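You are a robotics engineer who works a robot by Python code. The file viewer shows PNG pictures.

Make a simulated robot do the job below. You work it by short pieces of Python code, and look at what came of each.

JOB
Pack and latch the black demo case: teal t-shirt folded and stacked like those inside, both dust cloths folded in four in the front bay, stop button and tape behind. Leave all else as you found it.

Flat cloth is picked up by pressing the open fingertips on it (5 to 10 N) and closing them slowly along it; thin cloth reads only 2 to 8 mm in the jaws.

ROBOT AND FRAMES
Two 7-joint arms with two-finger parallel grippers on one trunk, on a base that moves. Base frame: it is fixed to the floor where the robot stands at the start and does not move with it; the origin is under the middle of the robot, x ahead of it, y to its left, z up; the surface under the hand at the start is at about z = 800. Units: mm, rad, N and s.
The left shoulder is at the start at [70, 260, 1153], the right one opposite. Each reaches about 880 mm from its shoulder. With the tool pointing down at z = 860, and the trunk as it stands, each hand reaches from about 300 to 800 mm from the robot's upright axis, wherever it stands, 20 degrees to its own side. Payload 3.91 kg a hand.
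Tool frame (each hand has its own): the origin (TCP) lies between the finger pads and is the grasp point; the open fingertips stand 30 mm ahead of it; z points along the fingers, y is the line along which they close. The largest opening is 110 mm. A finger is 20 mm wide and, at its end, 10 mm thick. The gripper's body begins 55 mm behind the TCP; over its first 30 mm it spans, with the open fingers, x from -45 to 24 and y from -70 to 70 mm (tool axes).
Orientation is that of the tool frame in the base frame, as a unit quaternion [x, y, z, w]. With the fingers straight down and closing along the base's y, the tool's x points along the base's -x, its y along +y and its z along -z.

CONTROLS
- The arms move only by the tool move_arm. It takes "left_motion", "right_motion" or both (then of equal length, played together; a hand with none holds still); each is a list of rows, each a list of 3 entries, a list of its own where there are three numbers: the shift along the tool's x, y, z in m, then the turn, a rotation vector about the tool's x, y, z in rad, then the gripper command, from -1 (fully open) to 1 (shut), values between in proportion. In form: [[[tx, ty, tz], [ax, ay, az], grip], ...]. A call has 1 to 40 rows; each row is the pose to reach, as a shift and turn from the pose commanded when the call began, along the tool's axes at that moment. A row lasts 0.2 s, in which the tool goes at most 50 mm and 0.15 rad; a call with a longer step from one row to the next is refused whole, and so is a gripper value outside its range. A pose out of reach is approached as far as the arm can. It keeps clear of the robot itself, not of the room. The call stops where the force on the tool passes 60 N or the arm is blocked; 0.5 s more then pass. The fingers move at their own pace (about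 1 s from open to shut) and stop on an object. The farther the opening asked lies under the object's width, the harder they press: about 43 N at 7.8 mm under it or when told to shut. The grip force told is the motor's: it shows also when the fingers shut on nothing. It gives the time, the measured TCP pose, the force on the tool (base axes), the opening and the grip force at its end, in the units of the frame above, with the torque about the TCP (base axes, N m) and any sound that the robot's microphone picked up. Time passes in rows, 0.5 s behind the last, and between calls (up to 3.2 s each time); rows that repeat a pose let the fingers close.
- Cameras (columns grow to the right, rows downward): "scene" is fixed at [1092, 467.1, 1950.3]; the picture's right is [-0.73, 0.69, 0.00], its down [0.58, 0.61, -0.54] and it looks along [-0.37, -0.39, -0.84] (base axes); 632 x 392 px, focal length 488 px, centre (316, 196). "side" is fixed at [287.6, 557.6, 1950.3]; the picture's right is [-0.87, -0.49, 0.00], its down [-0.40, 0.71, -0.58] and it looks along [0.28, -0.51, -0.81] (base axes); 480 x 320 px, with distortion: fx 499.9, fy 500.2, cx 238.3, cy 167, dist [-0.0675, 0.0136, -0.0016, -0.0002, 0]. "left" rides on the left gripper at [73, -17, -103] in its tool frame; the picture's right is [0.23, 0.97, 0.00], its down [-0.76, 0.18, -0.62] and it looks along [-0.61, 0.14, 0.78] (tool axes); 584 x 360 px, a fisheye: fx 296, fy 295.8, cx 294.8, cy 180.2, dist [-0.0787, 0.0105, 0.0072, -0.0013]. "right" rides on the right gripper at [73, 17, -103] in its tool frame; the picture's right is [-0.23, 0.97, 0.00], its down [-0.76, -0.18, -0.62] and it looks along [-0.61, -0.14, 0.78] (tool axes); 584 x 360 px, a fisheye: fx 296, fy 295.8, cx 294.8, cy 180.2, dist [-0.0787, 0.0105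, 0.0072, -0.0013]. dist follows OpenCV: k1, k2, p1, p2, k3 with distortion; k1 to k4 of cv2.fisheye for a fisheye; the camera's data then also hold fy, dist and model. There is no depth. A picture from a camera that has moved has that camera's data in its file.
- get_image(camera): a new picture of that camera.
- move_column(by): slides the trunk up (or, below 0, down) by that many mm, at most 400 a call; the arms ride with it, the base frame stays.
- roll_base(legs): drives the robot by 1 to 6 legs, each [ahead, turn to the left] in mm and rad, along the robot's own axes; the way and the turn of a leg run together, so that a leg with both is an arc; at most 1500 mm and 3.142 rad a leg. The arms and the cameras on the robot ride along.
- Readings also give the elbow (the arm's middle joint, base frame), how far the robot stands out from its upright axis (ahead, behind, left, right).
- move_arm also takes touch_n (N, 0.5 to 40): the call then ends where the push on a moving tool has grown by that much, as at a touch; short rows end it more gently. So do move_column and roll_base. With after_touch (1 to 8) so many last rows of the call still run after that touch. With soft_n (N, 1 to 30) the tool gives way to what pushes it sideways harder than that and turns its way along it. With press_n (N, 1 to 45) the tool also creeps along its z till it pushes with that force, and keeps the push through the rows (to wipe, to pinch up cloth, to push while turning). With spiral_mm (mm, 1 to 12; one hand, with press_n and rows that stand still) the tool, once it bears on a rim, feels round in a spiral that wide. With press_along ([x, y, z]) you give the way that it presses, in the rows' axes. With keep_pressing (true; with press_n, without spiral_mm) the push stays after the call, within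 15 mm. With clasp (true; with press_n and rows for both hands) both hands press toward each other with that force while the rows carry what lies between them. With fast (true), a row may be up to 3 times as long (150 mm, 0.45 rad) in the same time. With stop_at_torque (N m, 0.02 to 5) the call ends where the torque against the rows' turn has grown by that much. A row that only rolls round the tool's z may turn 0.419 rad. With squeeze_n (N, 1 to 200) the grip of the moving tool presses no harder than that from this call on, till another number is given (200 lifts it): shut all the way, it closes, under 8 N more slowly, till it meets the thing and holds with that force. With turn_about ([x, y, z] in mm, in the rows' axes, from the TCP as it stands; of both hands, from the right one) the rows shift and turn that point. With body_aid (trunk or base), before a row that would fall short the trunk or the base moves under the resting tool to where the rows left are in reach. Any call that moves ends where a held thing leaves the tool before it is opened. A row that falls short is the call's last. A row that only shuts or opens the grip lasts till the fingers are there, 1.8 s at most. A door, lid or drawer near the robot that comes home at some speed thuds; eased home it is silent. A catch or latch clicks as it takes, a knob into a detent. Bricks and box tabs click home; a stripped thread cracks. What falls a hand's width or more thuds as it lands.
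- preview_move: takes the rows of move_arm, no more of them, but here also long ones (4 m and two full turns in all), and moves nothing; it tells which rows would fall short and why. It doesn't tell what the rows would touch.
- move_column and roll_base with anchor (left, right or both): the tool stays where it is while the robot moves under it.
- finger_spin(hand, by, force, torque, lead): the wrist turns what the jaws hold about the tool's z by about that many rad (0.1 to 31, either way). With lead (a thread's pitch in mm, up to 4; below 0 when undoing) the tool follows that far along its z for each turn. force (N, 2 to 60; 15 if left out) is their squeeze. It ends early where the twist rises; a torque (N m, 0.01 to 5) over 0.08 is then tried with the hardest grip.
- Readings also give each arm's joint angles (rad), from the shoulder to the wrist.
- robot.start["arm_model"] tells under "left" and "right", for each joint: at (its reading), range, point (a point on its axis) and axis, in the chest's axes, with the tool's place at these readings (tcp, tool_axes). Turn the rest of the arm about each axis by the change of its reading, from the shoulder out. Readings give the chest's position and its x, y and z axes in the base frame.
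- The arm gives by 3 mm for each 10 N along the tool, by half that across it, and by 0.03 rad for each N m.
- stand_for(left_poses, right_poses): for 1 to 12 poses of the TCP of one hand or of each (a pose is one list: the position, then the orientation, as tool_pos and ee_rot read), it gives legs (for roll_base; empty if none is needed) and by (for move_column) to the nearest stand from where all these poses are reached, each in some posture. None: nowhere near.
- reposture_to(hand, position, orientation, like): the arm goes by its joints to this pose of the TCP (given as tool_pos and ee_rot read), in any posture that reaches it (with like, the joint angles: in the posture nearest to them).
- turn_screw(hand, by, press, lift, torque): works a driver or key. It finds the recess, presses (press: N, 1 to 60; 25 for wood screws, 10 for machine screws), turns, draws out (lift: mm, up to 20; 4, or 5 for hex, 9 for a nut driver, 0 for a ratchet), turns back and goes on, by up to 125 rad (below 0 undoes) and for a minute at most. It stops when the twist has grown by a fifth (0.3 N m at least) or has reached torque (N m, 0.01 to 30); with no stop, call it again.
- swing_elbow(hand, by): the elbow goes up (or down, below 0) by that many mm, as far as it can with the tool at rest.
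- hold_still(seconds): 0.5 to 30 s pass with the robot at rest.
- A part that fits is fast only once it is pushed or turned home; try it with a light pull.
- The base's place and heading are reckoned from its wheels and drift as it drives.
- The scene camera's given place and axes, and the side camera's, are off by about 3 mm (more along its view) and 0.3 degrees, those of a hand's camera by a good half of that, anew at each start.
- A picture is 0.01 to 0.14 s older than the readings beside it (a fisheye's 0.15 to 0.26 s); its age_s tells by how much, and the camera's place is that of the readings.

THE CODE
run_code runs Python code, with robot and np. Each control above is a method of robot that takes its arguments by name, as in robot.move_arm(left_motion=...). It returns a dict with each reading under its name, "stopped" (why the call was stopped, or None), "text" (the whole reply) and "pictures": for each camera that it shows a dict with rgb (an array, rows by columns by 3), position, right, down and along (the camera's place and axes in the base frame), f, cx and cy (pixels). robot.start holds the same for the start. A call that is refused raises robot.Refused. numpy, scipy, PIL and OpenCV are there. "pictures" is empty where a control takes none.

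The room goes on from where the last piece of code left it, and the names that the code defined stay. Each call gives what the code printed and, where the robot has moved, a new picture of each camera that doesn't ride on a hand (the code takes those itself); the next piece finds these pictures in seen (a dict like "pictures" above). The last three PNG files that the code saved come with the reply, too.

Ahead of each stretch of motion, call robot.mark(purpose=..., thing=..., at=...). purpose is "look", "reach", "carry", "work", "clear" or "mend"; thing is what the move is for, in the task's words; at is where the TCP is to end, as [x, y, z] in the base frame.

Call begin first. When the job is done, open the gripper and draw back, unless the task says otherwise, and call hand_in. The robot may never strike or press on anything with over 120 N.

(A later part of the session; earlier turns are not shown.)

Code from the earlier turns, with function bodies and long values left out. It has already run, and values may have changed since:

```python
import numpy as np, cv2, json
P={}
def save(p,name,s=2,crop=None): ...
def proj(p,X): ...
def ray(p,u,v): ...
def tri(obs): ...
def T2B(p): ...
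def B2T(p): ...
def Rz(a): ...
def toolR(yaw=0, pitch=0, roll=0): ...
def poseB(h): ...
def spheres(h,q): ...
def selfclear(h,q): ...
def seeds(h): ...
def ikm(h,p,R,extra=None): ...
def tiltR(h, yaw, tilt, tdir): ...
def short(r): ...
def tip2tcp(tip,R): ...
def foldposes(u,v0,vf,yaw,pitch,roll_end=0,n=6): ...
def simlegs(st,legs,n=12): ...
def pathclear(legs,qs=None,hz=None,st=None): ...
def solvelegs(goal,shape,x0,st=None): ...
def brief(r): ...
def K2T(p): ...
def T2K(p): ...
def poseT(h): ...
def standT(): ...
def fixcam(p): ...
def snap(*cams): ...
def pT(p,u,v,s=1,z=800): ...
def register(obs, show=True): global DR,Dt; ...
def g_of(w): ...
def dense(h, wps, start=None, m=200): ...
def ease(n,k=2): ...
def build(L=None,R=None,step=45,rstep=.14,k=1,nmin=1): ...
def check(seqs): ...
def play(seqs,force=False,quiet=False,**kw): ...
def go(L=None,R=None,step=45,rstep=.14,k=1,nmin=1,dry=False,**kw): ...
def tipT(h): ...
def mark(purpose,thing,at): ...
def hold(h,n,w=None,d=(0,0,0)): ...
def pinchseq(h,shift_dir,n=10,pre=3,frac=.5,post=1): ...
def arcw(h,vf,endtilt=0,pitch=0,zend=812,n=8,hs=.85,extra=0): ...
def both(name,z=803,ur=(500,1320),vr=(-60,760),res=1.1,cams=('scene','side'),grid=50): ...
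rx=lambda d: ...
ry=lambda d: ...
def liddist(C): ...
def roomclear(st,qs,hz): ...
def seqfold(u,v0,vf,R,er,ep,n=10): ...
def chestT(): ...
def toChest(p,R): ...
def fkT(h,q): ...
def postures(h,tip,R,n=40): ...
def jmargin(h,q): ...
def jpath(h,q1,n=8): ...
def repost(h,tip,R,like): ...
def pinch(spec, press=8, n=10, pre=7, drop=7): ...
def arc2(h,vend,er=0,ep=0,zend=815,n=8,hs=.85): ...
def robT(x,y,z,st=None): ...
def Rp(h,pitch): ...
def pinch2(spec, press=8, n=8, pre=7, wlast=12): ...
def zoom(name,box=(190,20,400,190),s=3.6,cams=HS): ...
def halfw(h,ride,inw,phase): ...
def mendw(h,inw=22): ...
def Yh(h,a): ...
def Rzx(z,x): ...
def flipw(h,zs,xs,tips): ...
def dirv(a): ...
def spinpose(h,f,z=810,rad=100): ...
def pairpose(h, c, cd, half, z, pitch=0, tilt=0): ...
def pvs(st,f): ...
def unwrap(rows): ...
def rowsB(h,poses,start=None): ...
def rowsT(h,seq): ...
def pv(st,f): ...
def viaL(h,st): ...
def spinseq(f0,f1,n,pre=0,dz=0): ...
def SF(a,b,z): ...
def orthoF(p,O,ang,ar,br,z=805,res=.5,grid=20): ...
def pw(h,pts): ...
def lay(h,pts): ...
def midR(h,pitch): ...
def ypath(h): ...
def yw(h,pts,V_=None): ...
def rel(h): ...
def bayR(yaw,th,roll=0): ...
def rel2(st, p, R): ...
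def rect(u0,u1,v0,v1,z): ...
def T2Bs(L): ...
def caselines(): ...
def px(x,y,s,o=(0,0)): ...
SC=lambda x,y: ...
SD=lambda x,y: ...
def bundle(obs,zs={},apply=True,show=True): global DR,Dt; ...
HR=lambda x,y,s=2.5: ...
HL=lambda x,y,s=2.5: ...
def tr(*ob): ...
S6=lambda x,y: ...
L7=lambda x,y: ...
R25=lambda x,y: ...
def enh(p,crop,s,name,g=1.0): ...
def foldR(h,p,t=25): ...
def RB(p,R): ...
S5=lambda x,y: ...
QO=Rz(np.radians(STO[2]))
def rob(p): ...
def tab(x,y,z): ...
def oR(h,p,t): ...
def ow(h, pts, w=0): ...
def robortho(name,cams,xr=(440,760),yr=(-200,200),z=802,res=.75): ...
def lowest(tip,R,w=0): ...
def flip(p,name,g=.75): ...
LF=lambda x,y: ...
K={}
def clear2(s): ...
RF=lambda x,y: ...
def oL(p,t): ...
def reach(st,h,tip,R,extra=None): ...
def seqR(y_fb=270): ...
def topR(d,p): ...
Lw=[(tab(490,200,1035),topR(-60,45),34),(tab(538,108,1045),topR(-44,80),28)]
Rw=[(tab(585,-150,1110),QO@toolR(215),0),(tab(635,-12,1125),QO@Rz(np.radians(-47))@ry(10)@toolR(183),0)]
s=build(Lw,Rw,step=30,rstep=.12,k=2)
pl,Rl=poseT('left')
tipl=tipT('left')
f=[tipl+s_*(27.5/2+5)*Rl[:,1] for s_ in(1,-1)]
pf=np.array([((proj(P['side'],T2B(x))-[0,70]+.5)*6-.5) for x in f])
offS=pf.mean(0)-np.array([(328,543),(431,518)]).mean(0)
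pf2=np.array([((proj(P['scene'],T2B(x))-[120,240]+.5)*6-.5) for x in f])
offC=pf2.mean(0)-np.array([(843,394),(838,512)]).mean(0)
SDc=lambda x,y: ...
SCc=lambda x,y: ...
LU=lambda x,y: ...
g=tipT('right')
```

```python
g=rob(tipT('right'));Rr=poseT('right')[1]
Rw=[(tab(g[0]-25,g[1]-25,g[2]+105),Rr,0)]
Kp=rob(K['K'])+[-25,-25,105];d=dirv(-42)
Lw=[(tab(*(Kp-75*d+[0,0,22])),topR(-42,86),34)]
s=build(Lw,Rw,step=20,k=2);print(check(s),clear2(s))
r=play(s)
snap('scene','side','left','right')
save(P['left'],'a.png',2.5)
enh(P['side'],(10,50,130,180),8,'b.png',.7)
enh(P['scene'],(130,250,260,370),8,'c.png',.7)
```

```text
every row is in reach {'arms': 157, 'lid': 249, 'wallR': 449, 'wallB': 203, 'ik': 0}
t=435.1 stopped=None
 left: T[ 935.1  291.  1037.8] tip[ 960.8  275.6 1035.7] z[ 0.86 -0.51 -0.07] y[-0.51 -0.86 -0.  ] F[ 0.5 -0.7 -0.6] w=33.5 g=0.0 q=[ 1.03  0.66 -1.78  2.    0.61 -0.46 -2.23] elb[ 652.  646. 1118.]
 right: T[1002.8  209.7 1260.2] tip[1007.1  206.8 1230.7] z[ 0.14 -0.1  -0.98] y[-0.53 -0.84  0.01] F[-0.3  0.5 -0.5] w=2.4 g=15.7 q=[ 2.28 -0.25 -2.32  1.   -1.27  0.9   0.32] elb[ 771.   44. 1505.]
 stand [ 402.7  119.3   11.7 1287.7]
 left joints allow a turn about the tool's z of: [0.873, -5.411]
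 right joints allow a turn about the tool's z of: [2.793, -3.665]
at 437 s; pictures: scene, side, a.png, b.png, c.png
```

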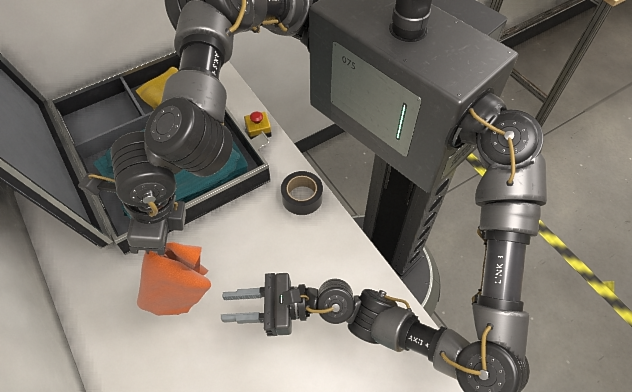

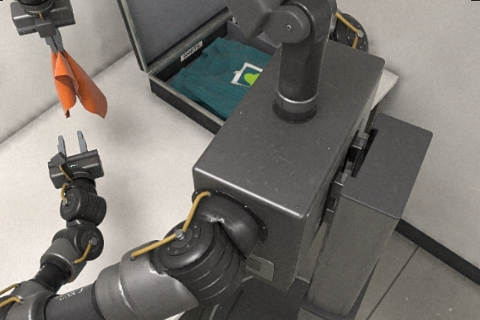

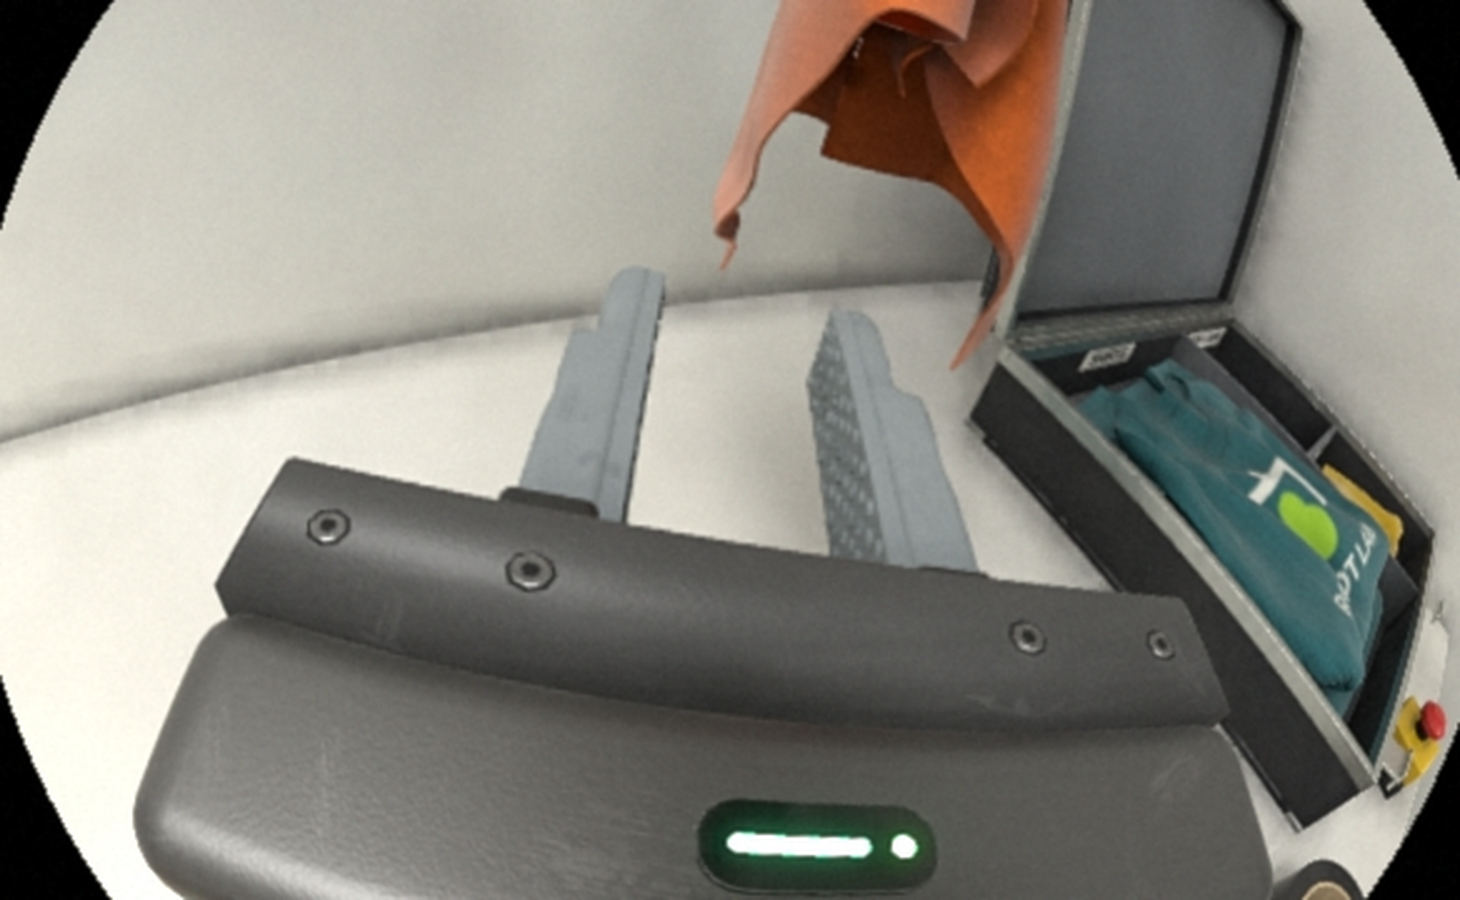

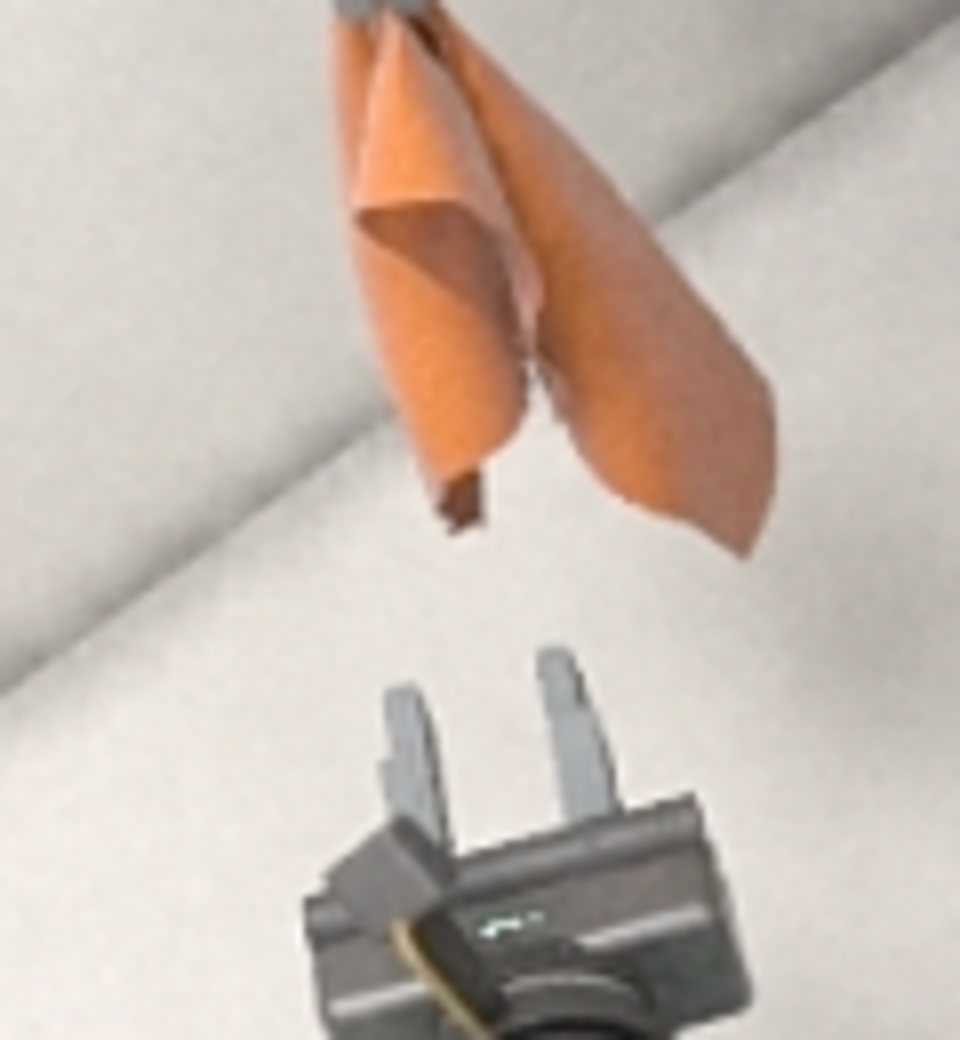

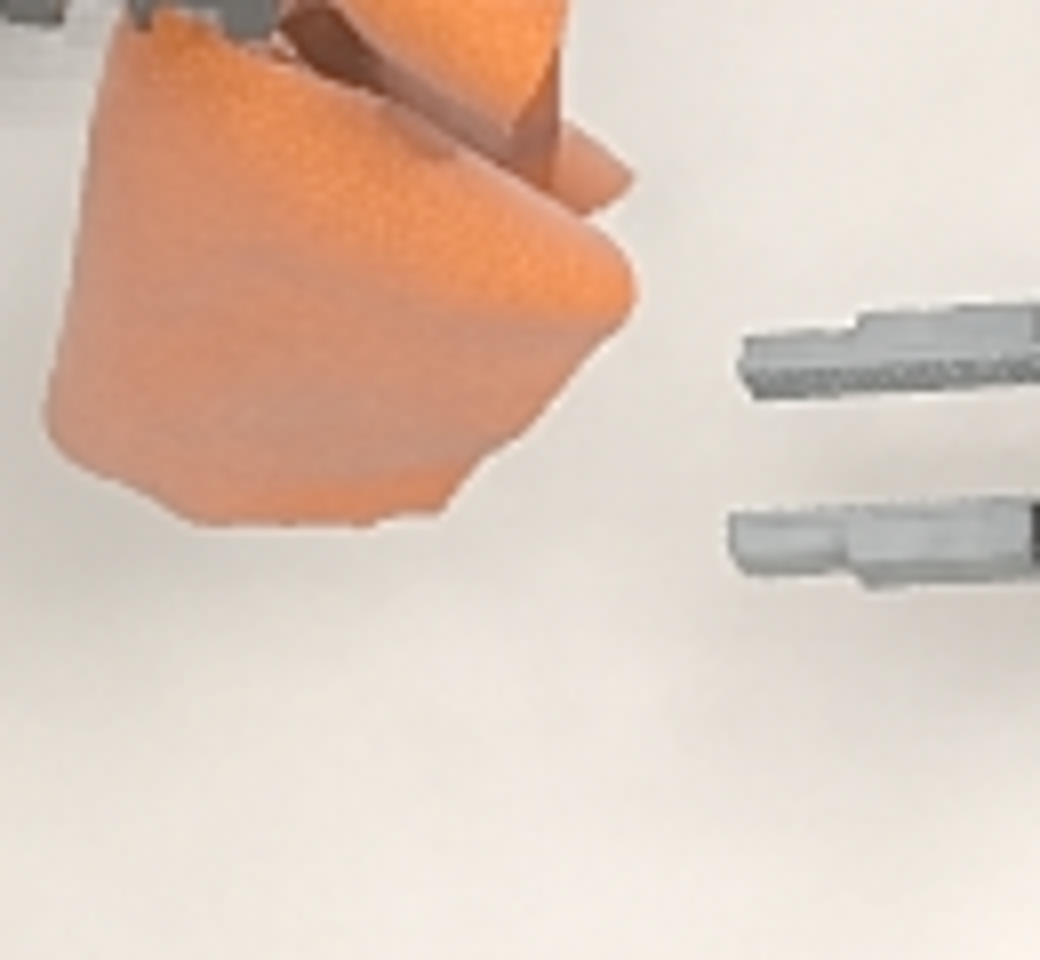

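```python
import inspect
snap('left','right','scene','side')
save(P['left'],'a.png',2.5)
enh(P['side'],(10,50,170,170),8,'b.png',.8)
enh(P['scene'],(130,250,290,370),8,'c.png',.8)
print(tipT('left'),tipT('right'),rob(tipT('left')),rob(tipT('right')))
```

```text
[ 960.82255416  275.61711686 1035.72960137] [1007.14569418  206.76138432 1230.65242178] [ 578.29486204   39.62587749 1035.72960137] [ 609.63524962  -37.21633298 1230.65242178]
at 437 s; pictures: a.png, b.png, c.png
```

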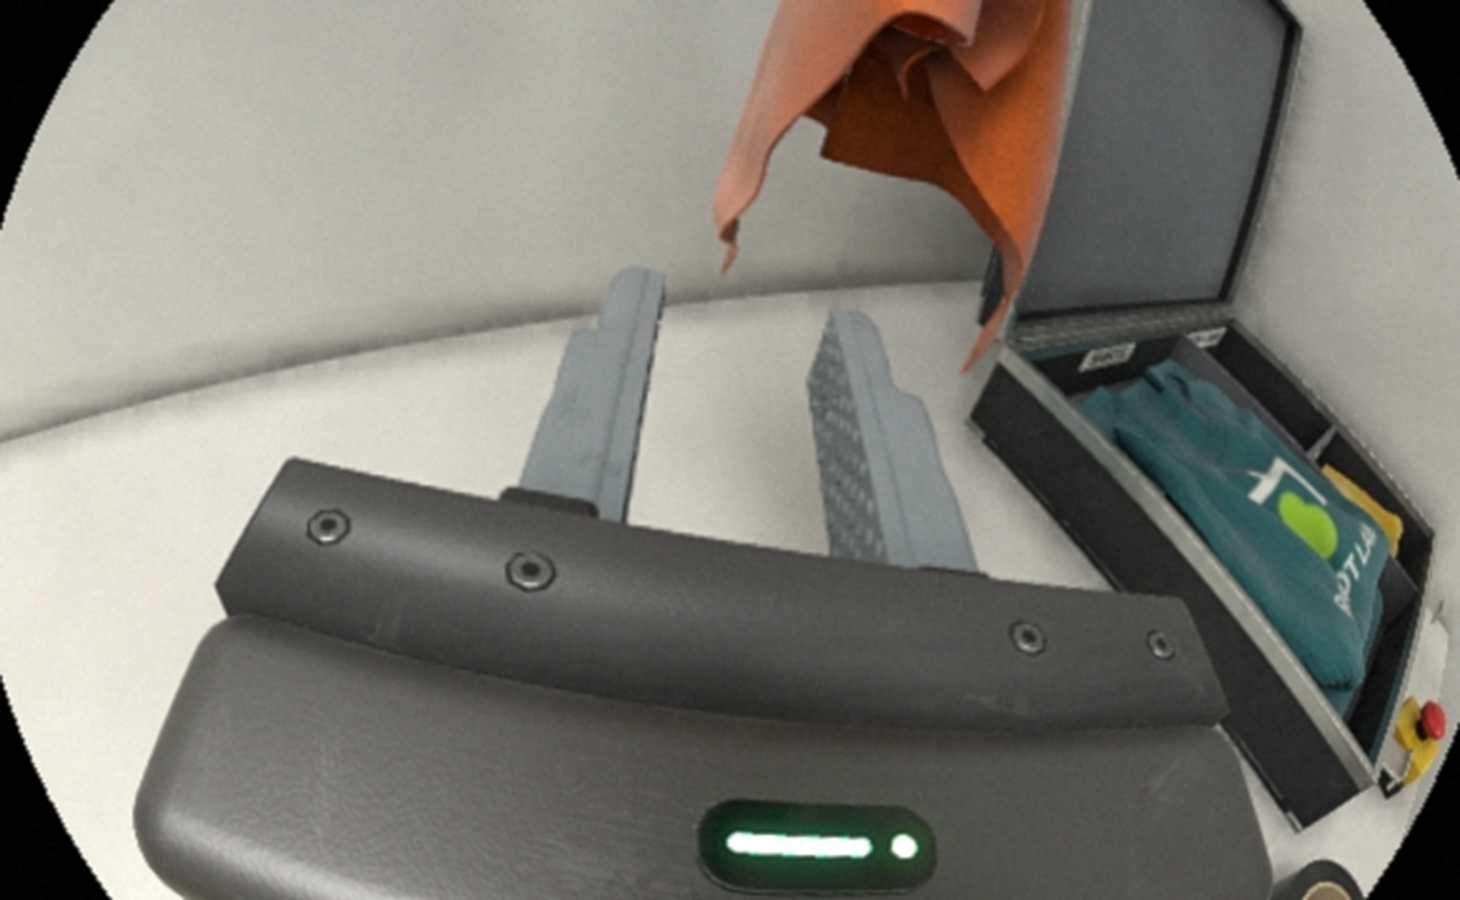

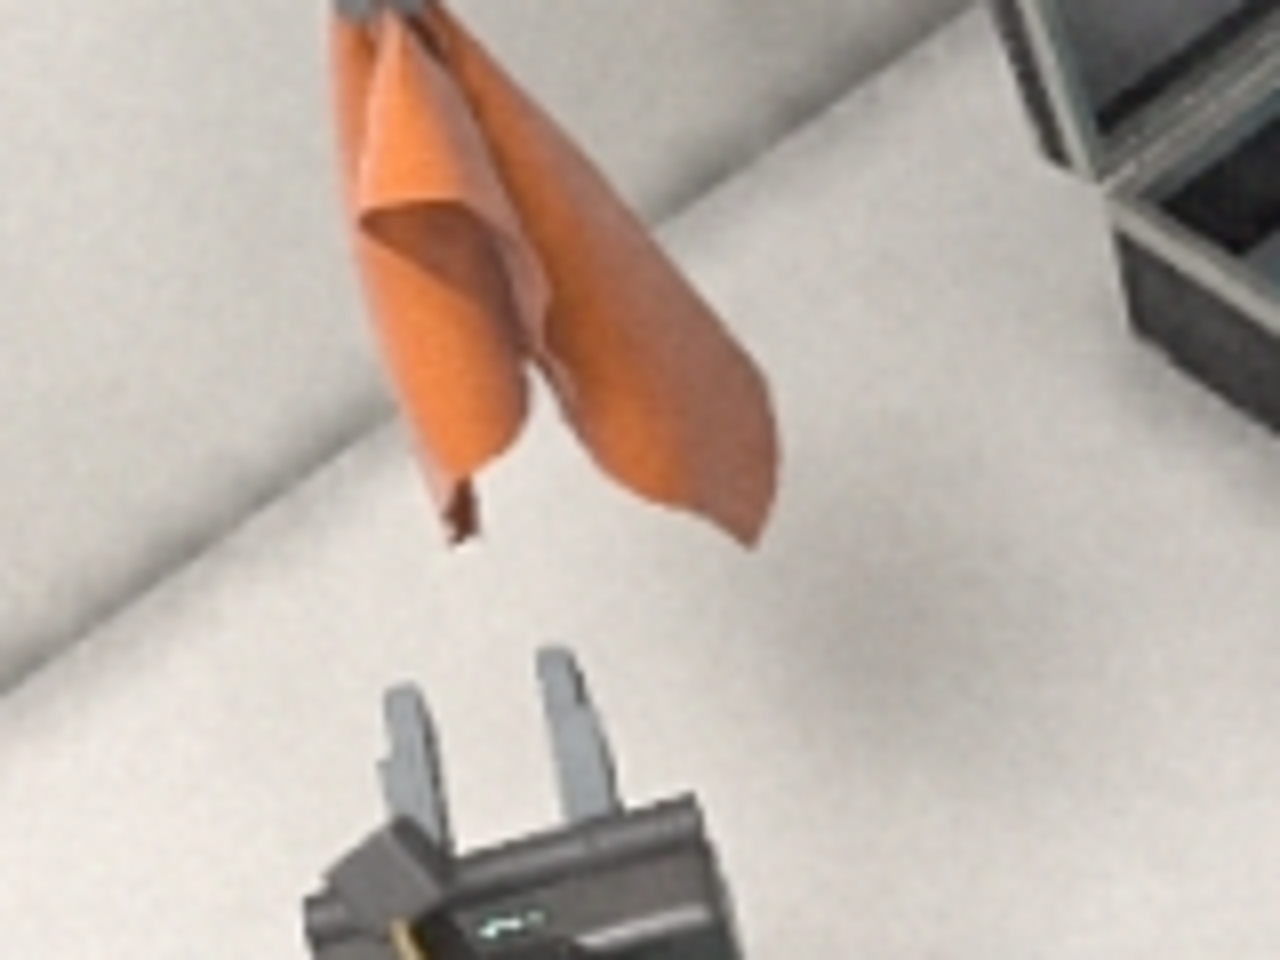

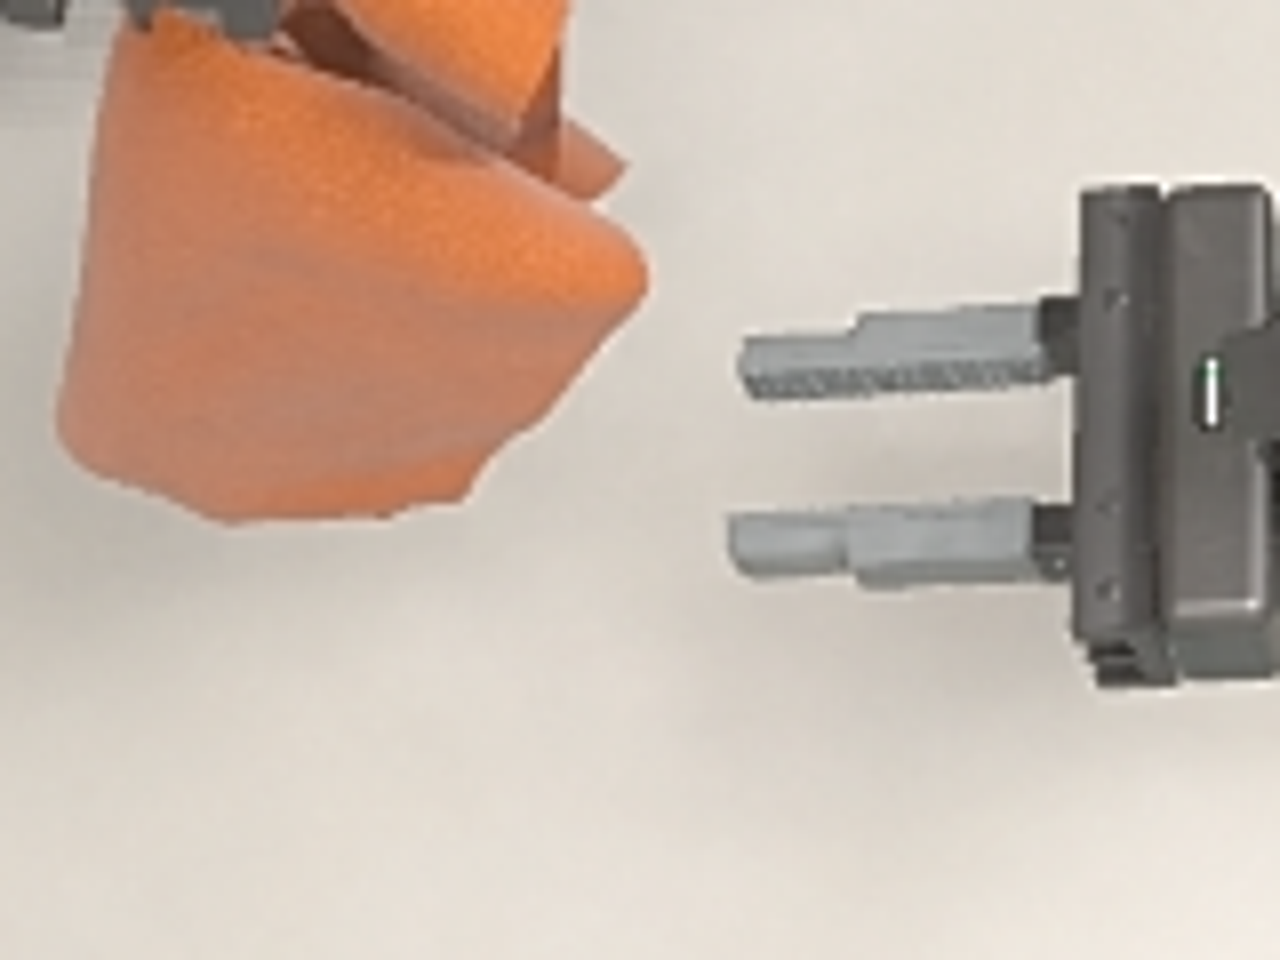

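```python
SD=lambda x,y,o=(10,50):(P['side'],px(x,y,8,o))
SC=lambda x,y,o=(130,250):(P['scene'],px(x,y,8,o))
K=tr(LU(725,272),SD(455,545));print('K',K,rob(K[0]))
K2=tr(LU(966,372),SD(752,548),SC(627,163));print('K2',K2,rob(K2[0]))
Kk=tr(LU(716,212),SD(438,505));print('kink',Kk,rob(Kk[0]))
f1=tr(SD(402,685),SC(728,540));f2=tr(SD(553,648),SC(740,355));print(f1,f2,(f1[0]+f2[0])/2,tipT('left'))
p,R=poseT('left')
for X in (K[0],K2[0],Kk[0]):print((R.T@(X-tipT('left'))).round(1))
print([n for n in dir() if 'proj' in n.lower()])
```

```text
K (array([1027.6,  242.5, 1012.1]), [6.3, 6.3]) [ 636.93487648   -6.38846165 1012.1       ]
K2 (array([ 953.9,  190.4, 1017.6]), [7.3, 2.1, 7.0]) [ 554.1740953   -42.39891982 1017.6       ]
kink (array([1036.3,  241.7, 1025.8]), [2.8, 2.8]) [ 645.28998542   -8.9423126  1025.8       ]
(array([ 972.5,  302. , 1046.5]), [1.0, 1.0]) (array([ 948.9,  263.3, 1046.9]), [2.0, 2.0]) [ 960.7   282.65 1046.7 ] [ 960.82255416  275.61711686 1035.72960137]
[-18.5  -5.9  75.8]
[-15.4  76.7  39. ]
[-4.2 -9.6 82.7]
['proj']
at 437 s; pictures: none, as the robot has not moved
```

```python
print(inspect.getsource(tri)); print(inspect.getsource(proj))
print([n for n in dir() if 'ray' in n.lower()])
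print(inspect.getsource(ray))
enh(P['left'],(250,20,370,140),8,'a.png',.8)
enh(P['side'],(45,80,105,140),16,'b.png',.7)
save(P['right'],'c.png',2.5)
```

```text
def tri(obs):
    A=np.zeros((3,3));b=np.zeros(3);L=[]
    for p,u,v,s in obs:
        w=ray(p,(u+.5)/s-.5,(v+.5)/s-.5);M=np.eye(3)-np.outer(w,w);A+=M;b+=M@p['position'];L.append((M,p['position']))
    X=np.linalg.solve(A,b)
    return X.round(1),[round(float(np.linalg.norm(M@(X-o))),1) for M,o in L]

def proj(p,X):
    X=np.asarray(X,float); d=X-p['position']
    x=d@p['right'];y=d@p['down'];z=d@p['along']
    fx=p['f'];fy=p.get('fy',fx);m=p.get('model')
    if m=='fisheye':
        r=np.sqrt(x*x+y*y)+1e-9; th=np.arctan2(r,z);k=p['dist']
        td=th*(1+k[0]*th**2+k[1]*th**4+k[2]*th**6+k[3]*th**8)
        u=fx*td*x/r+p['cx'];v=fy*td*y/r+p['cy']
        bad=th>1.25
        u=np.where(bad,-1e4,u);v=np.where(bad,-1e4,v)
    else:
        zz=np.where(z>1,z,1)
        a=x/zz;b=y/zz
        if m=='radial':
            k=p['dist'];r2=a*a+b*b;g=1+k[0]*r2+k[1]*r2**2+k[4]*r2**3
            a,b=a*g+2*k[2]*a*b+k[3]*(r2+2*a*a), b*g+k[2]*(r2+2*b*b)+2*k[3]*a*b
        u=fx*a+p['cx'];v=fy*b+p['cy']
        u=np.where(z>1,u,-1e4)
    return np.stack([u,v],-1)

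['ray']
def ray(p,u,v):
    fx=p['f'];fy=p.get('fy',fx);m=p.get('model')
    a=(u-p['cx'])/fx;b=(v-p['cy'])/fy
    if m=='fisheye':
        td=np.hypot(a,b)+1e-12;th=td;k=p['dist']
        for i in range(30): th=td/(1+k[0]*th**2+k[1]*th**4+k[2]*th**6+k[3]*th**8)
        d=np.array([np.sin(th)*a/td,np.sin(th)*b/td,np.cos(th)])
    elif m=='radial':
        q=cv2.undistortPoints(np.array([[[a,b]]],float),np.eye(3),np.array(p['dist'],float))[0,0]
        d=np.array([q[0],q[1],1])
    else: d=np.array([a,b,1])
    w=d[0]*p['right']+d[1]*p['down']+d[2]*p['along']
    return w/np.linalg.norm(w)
at 437 s; pictures: a.png, b.png, c.png
```

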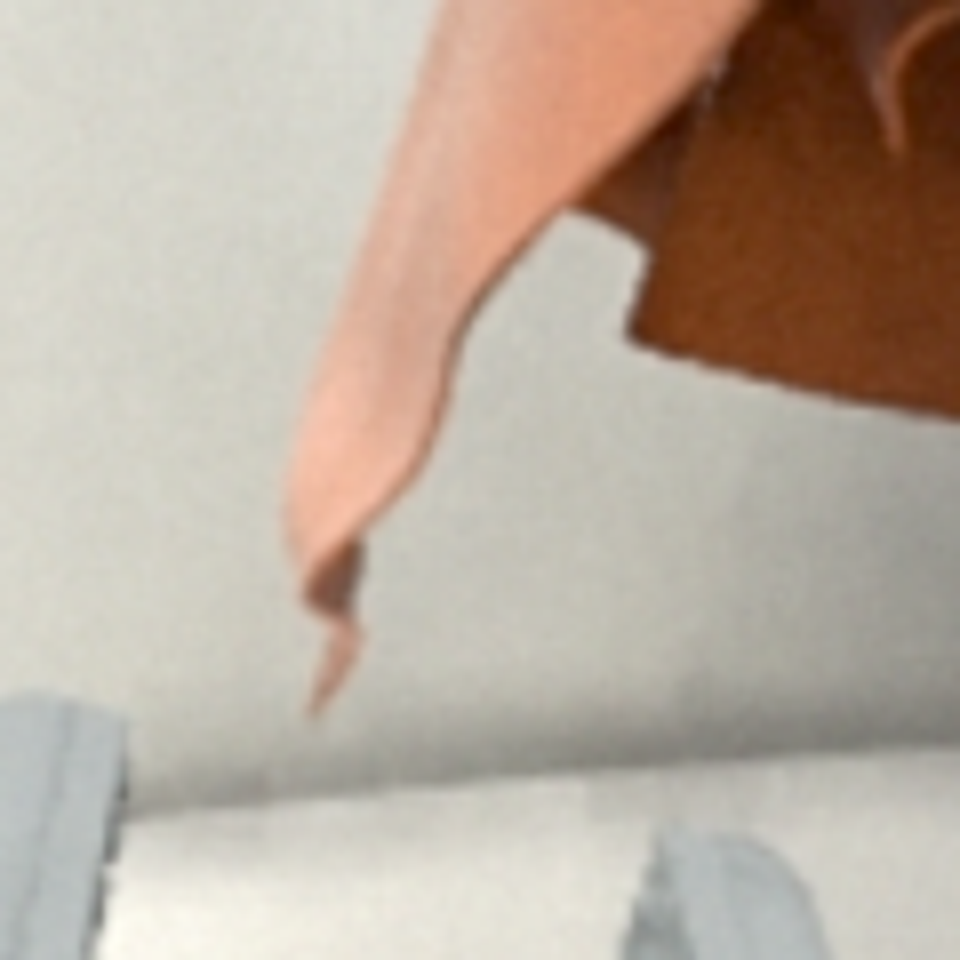

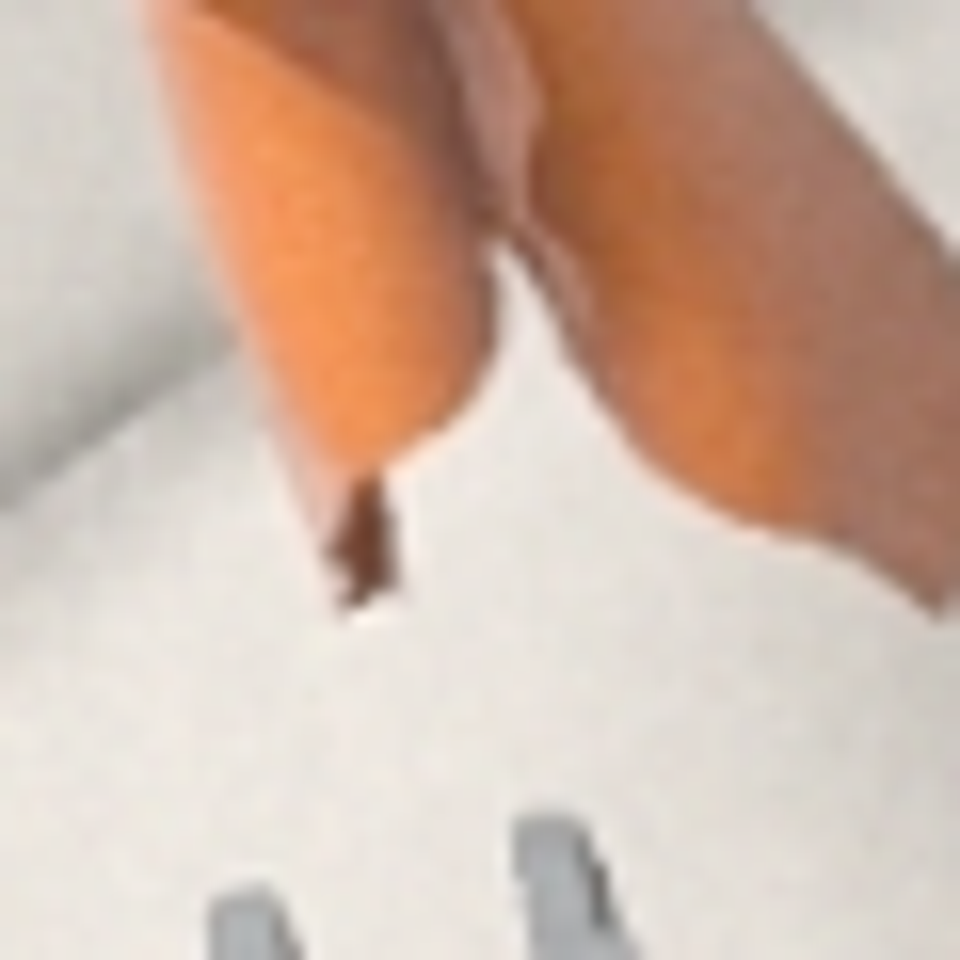

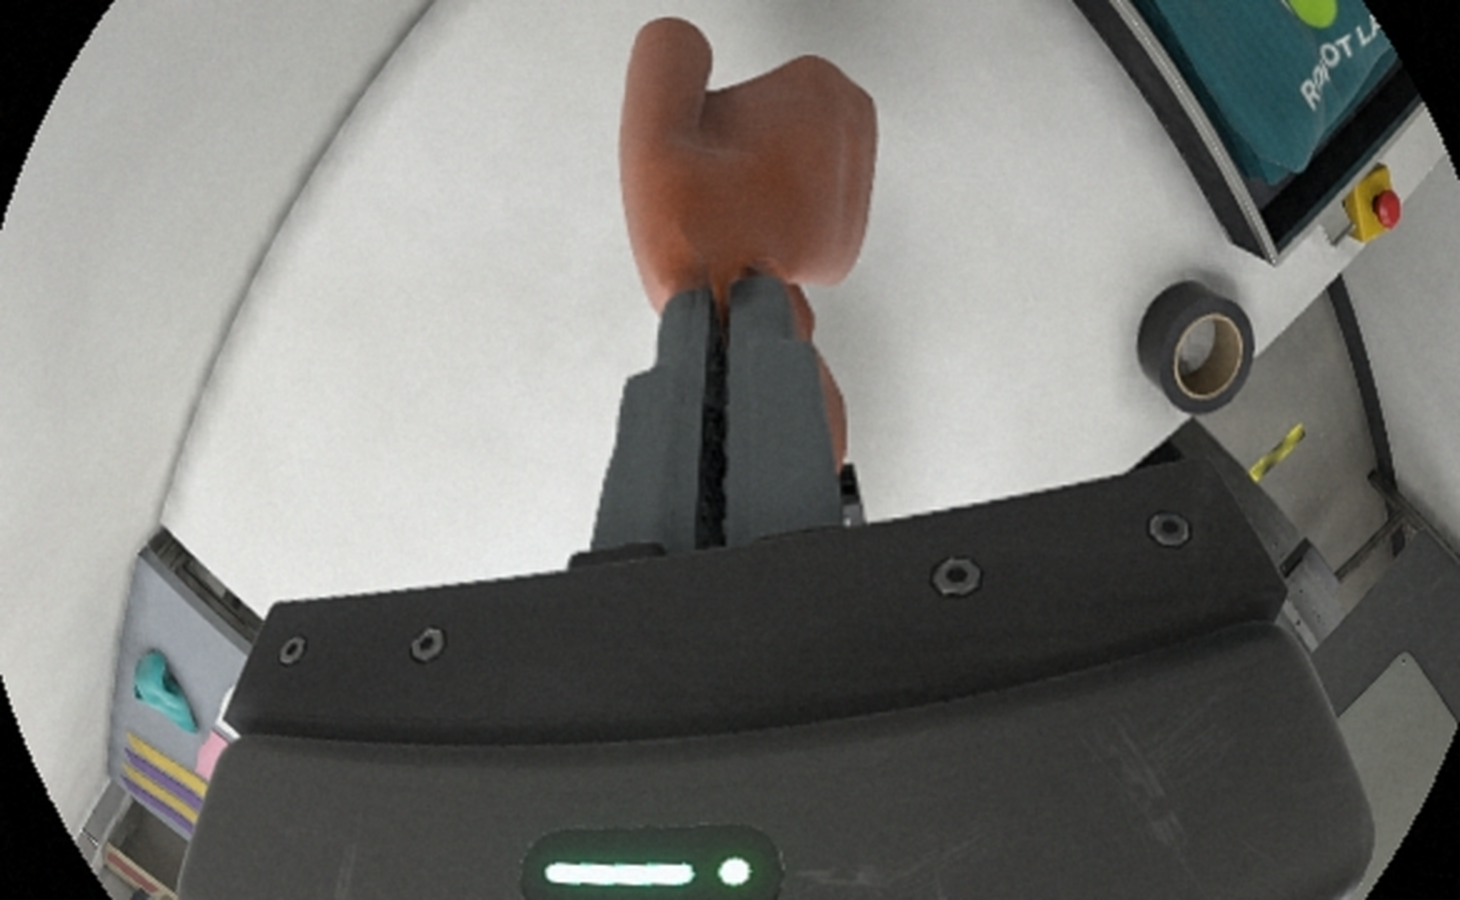

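```python
p,R=poseT('left');t0=tipT('left')
def onz(pic,uv,z):
    o=R.T@(B2T(pic['position'])-t0);d=R.T@(B2T(pic['position']+ray(pic,*uv)*100)-B2T(pic['position']))
    return (o+d*(z-o[2])/d[2]).round(1)
for uv,zs in [((725,272),(66,76,86)),((716,212),(66,76,86)),((757,195),(45,55,65)),((770,152),(30,40,50)),((805,118),(20,30,40)),((665,272),(0,)),((835,308),(0,))]:
    print(uv,[onz(*LU(*uv),z) for z in zs])
tgt=t0+R@np.array([0,1,76+13.]);print(tgt,rob(tgt))
go(L=[(tgt,R,34)],dry=True,step=25)
```

```text
(725, 272) [array([-17.6,  -1.1,  66. ]), array([-22.1,  -0.3,  76. ]), array([-26.6,   0.6,  86. ])]
(716, 212) [array([ 0.6, -7.9, 66. ]), array([-3. , -7.4, 76. ]), array([-6.6, -6.8, 86. ])]
(757, 195) [array([15.2,  0.1, 45. ]), array([12. ,  1.1, 55. ]), array([ 8.7,  2.1, 65. ])]
(770, 152) [array([31.1, -1.2, 30. ]), array([28.6, -0.1, 40. ]), array([26. ,  0.9, 50. ])]
(805, 118) [array([43.1,  3. , 20. ]), array([41.2,  4.4, 30. ]), array([39.2,  5.7, 40. ])]
(665, 272) [array([  9.8, -18.3,   0. ])]
(835, 308) [array([ 9.8, 16.8,  0. ])]
[1036.49655241  229.1660025  1029.58631529] [ 642.93154872  -21.25399414 1029.58631529]
5 every row is in reach
at 437 s; pictures: scene, side
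```

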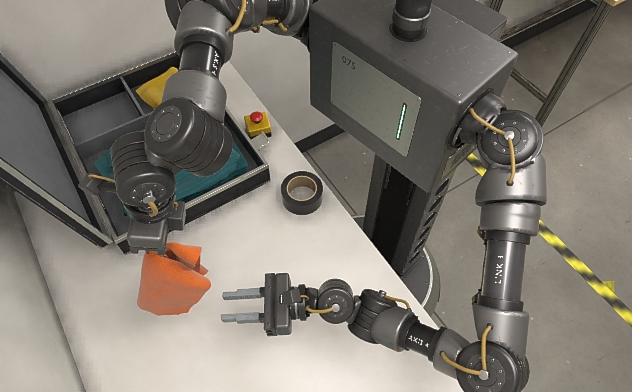

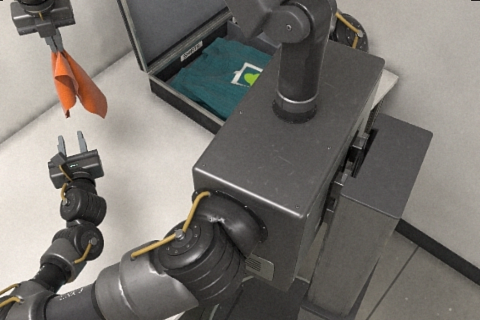

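```python
tgt=t0+R@np.array([-3,-2,88.])
mark('mend','orange dust cloth: take its lower corner',tip2tcp(tgt,R))
s=build(L=[(tgt,R,34)],step=25)
s['left']+=[(s['left'][-1][0],R,0)]
r=play(s)
snap('left','side');save(P['left'],'a.png',2.5);enh(P['side'],(10,50,170,170),8,'b.png',.8)
```

```text
t=439.0 stopped=None
 left: T[1011.5  248.  1028.6] tip[1037.3  232.8 1026.5] z[ 0.86 -0.51 -0.07] y[-0.51 -0.86 -0.  ] F[ 0.8 -0.8 -0.7] w=1.9 g=42.6 q=[ 1.08  0.47 -1.76  1.7   0.52 -0.43 -2.07] elb[ 701.  587. 1119.]
 right: T[1002.7  209.8 1260.1] tip[1007.   206.9 1230.6] z[ 0.14 -0.1  -0.98] y[-0.53 -0.84  0.01] F[-0.4  0.5 -0.3] w=2.4 g=16.0 q=[ 2.27 -0.25 -2.32  1.01 -1.27  0.89  0.32] elb[ 771.   44. 1506.]
 stand [ 402.6  119.4   11.7 1288.8]
 left joints allow a turn about the tool's z of: [1.222, -5.934]
at 440 s; pictures: scene, side, a.png, b.png
```

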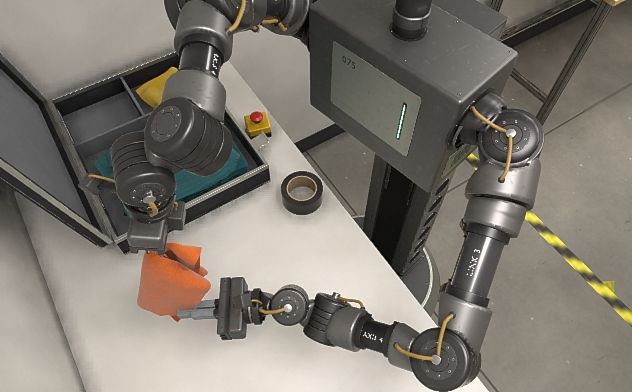

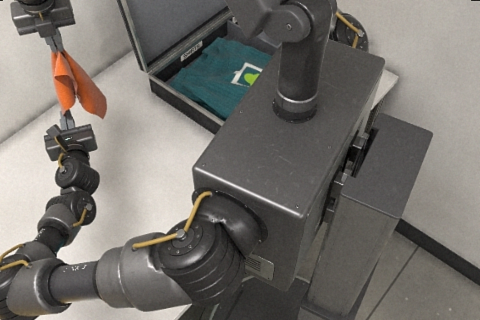

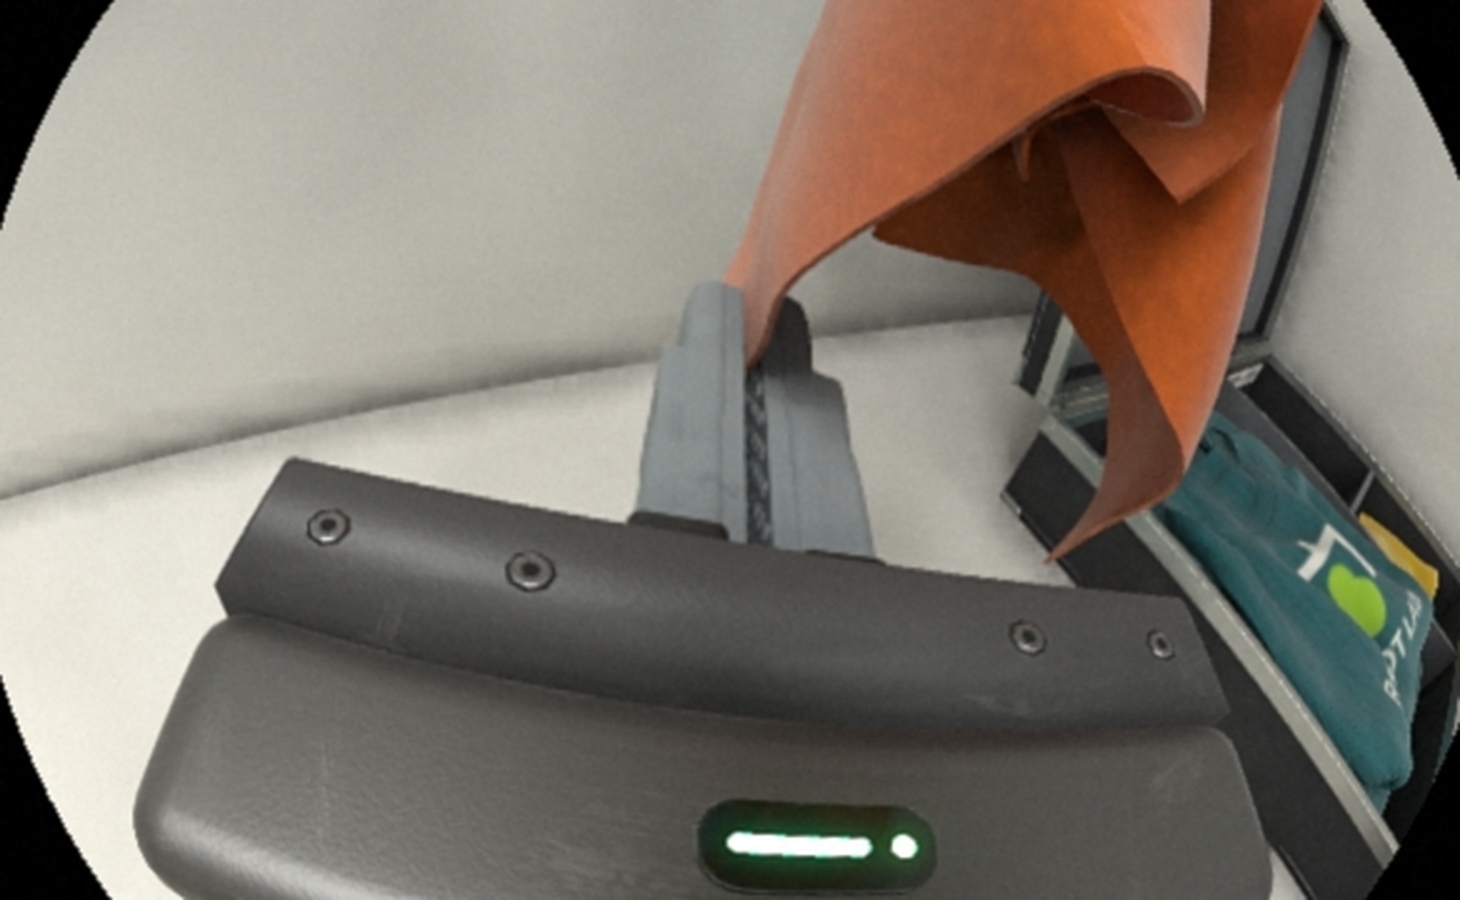

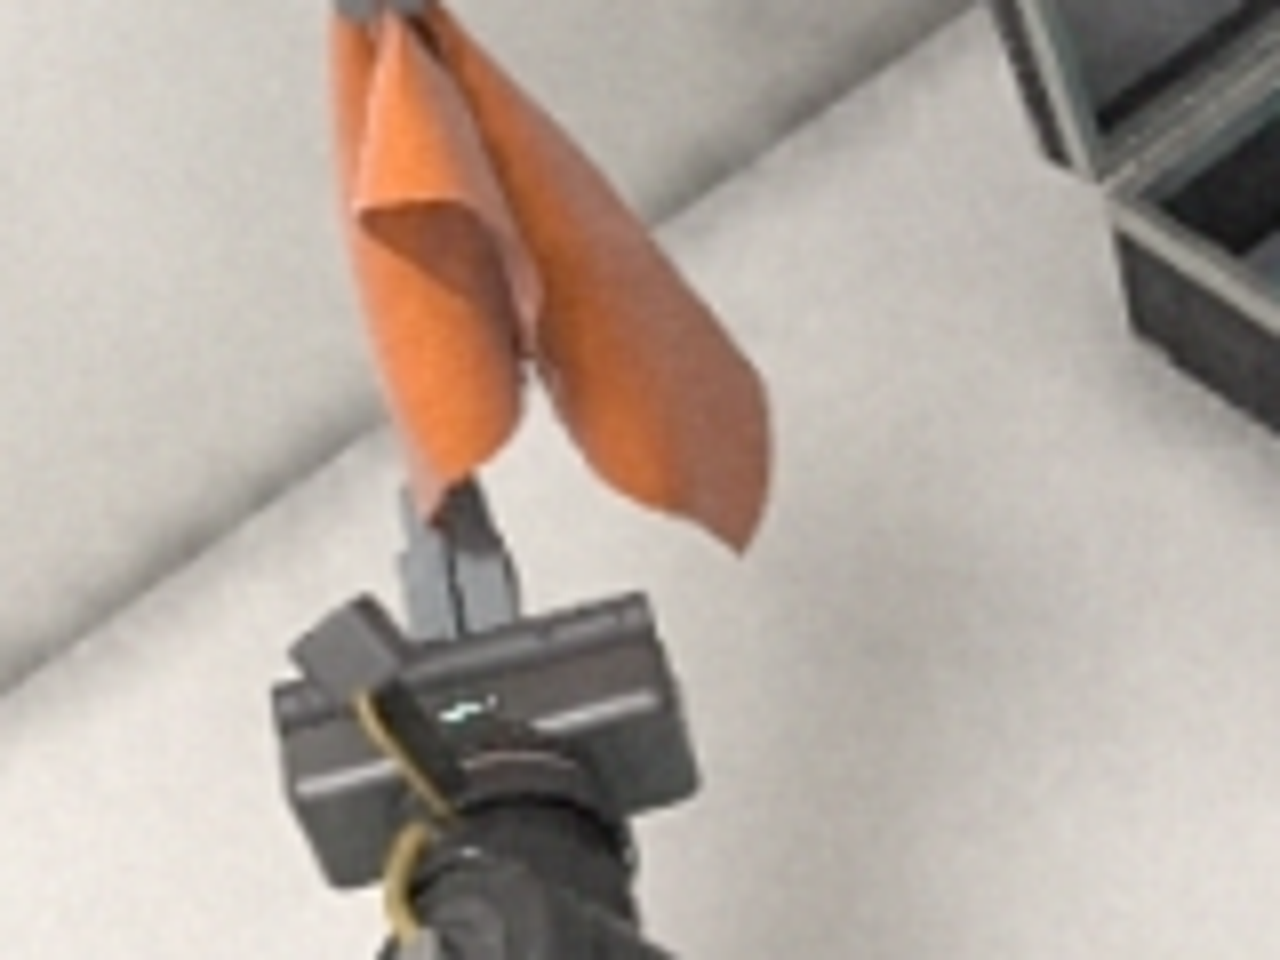

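```python
import linecache
ks=[k for k in linecache.cache if k.startswith('<') or 'piece' in k or 'code' in k]
print(ks[-40:])
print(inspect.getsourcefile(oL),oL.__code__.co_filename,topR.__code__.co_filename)
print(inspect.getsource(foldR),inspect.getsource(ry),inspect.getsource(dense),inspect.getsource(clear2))
```

```text
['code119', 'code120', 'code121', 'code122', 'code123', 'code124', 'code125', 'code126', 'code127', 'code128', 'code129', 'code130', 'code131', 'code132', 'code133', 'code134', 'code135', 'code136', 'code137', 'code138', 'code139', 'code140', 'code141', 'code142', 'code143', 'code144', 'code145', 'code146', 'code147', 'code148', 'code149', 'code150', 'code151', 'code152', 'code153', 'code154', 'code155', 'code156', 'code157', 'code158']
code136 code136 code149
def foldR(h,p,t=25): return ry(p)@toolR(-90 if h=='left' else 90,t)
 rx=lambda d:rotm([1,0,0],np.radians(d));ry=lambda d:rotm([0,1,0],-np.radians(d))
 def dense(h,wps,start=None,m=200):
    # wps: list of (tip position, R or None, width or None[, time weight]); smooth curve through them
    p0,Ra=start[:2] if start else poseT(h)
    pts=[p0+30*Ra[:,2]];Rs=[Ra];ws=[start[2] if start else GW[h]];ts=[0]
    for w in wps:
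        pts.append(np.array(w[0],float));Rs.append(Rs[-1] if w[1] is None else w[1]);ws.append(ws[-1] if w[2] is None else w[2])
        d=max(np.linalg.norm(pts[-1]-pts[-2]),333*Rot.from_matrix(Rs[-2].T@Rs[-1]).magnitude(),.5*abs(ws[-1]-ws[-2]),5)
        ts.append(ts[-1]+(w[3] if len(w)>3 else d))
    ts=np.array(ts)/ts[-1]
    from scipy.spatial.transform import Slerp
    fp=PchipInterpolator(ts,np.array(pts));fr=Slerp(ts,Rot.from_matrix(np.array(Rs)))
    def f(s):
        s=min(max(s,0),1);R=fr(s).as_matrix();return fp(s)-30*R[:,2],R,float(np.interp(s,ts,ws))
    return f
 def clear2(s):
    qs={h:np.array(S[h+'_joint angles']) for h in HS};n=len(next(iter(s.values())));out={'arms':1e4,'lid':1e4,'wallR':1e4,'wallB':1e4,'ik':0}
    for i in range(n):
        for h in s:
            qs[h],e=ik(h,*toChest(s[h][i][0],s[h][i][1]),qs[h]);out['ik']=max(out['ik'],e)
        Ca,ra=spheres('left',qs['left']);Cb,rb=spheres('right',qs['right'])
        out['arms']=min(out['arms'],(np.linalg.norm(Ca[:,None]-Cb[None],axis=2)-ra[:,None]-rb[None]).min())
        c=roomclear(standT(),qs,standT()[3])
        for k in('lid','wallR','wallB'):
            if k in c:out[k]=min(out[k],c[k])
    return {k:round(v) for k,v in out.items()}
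at 440 s; pictures: none, as the robot has not moved
```

```python
Rl=poseT('left')[1];Rr=poseT('right')[1];l0=rob(tipT('left'));r0=rob(tipT('right'));print(l0,r0)
def plan(tL=10,pL=20):
    Lw=[(tab(625,35,1090),topR(-58,66),0,130),(tab(612,72,1175),QO@ry(14)@Rz(np.radians(-80))@ry(42)@toolR(-180),0,130),(tab(612,78,1225),oL(16,30),0,110),(tab(625,78,1275),oL(18,20),0,230),(tab(640,75,1300),oL(pL,tL),0,230),(tab(645,72,1305),oL(pL,tL),0,200)]
    Rw=[(tab(608,-70,1235),QO@Rz(np.radians(-47))@ry(10)@toolR(183),0,130),(tab(605,-95,1240),QO@Rz(np.radians(-50))@ry(10)@toolR(183),0,130),(tab(605,-105,1250),QO@Rz(np.radians(-52))@ry(10)@toolR(183),42,110),(tab(590,-185,1255),QO@ry(14)@toolR(112,18),42,230),(tab(535,-195,1160),QO@toolR(76,48),40,230),(tab(505,-85,1055),QO@toolR(45,78),38,200)]
    return build(Lw,Rw,step=40,rstep=.13,k=1)
for a in [(10,20),(20,25),(0,20)]:
    s=plan(*a);print(a,len(s['left']),check(s)[:300],clear2(s))
```

```text
[ 644.44009413  -17.85431749 1026.48960542] [ 609.53071544  -37.01866507 1230.55242178]
(10, 20) 35 every row is in reach {'arms': 83, 'lid': 114, 'wallR': 183, 'wallB': 213, 'ik': 0}
(20, 25) 35 every row is in reach {'arms': 83, 'lid': 114, 'wallR': 183, 'wallB': 213, 'ik': 0}
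(0, 20) 35 every row is in reach {'arms': 83, 'lid': 114, 'wallR': 183, 'wallB': 213, 'ik': 0}
at 440 s; pictures: scene, side
```

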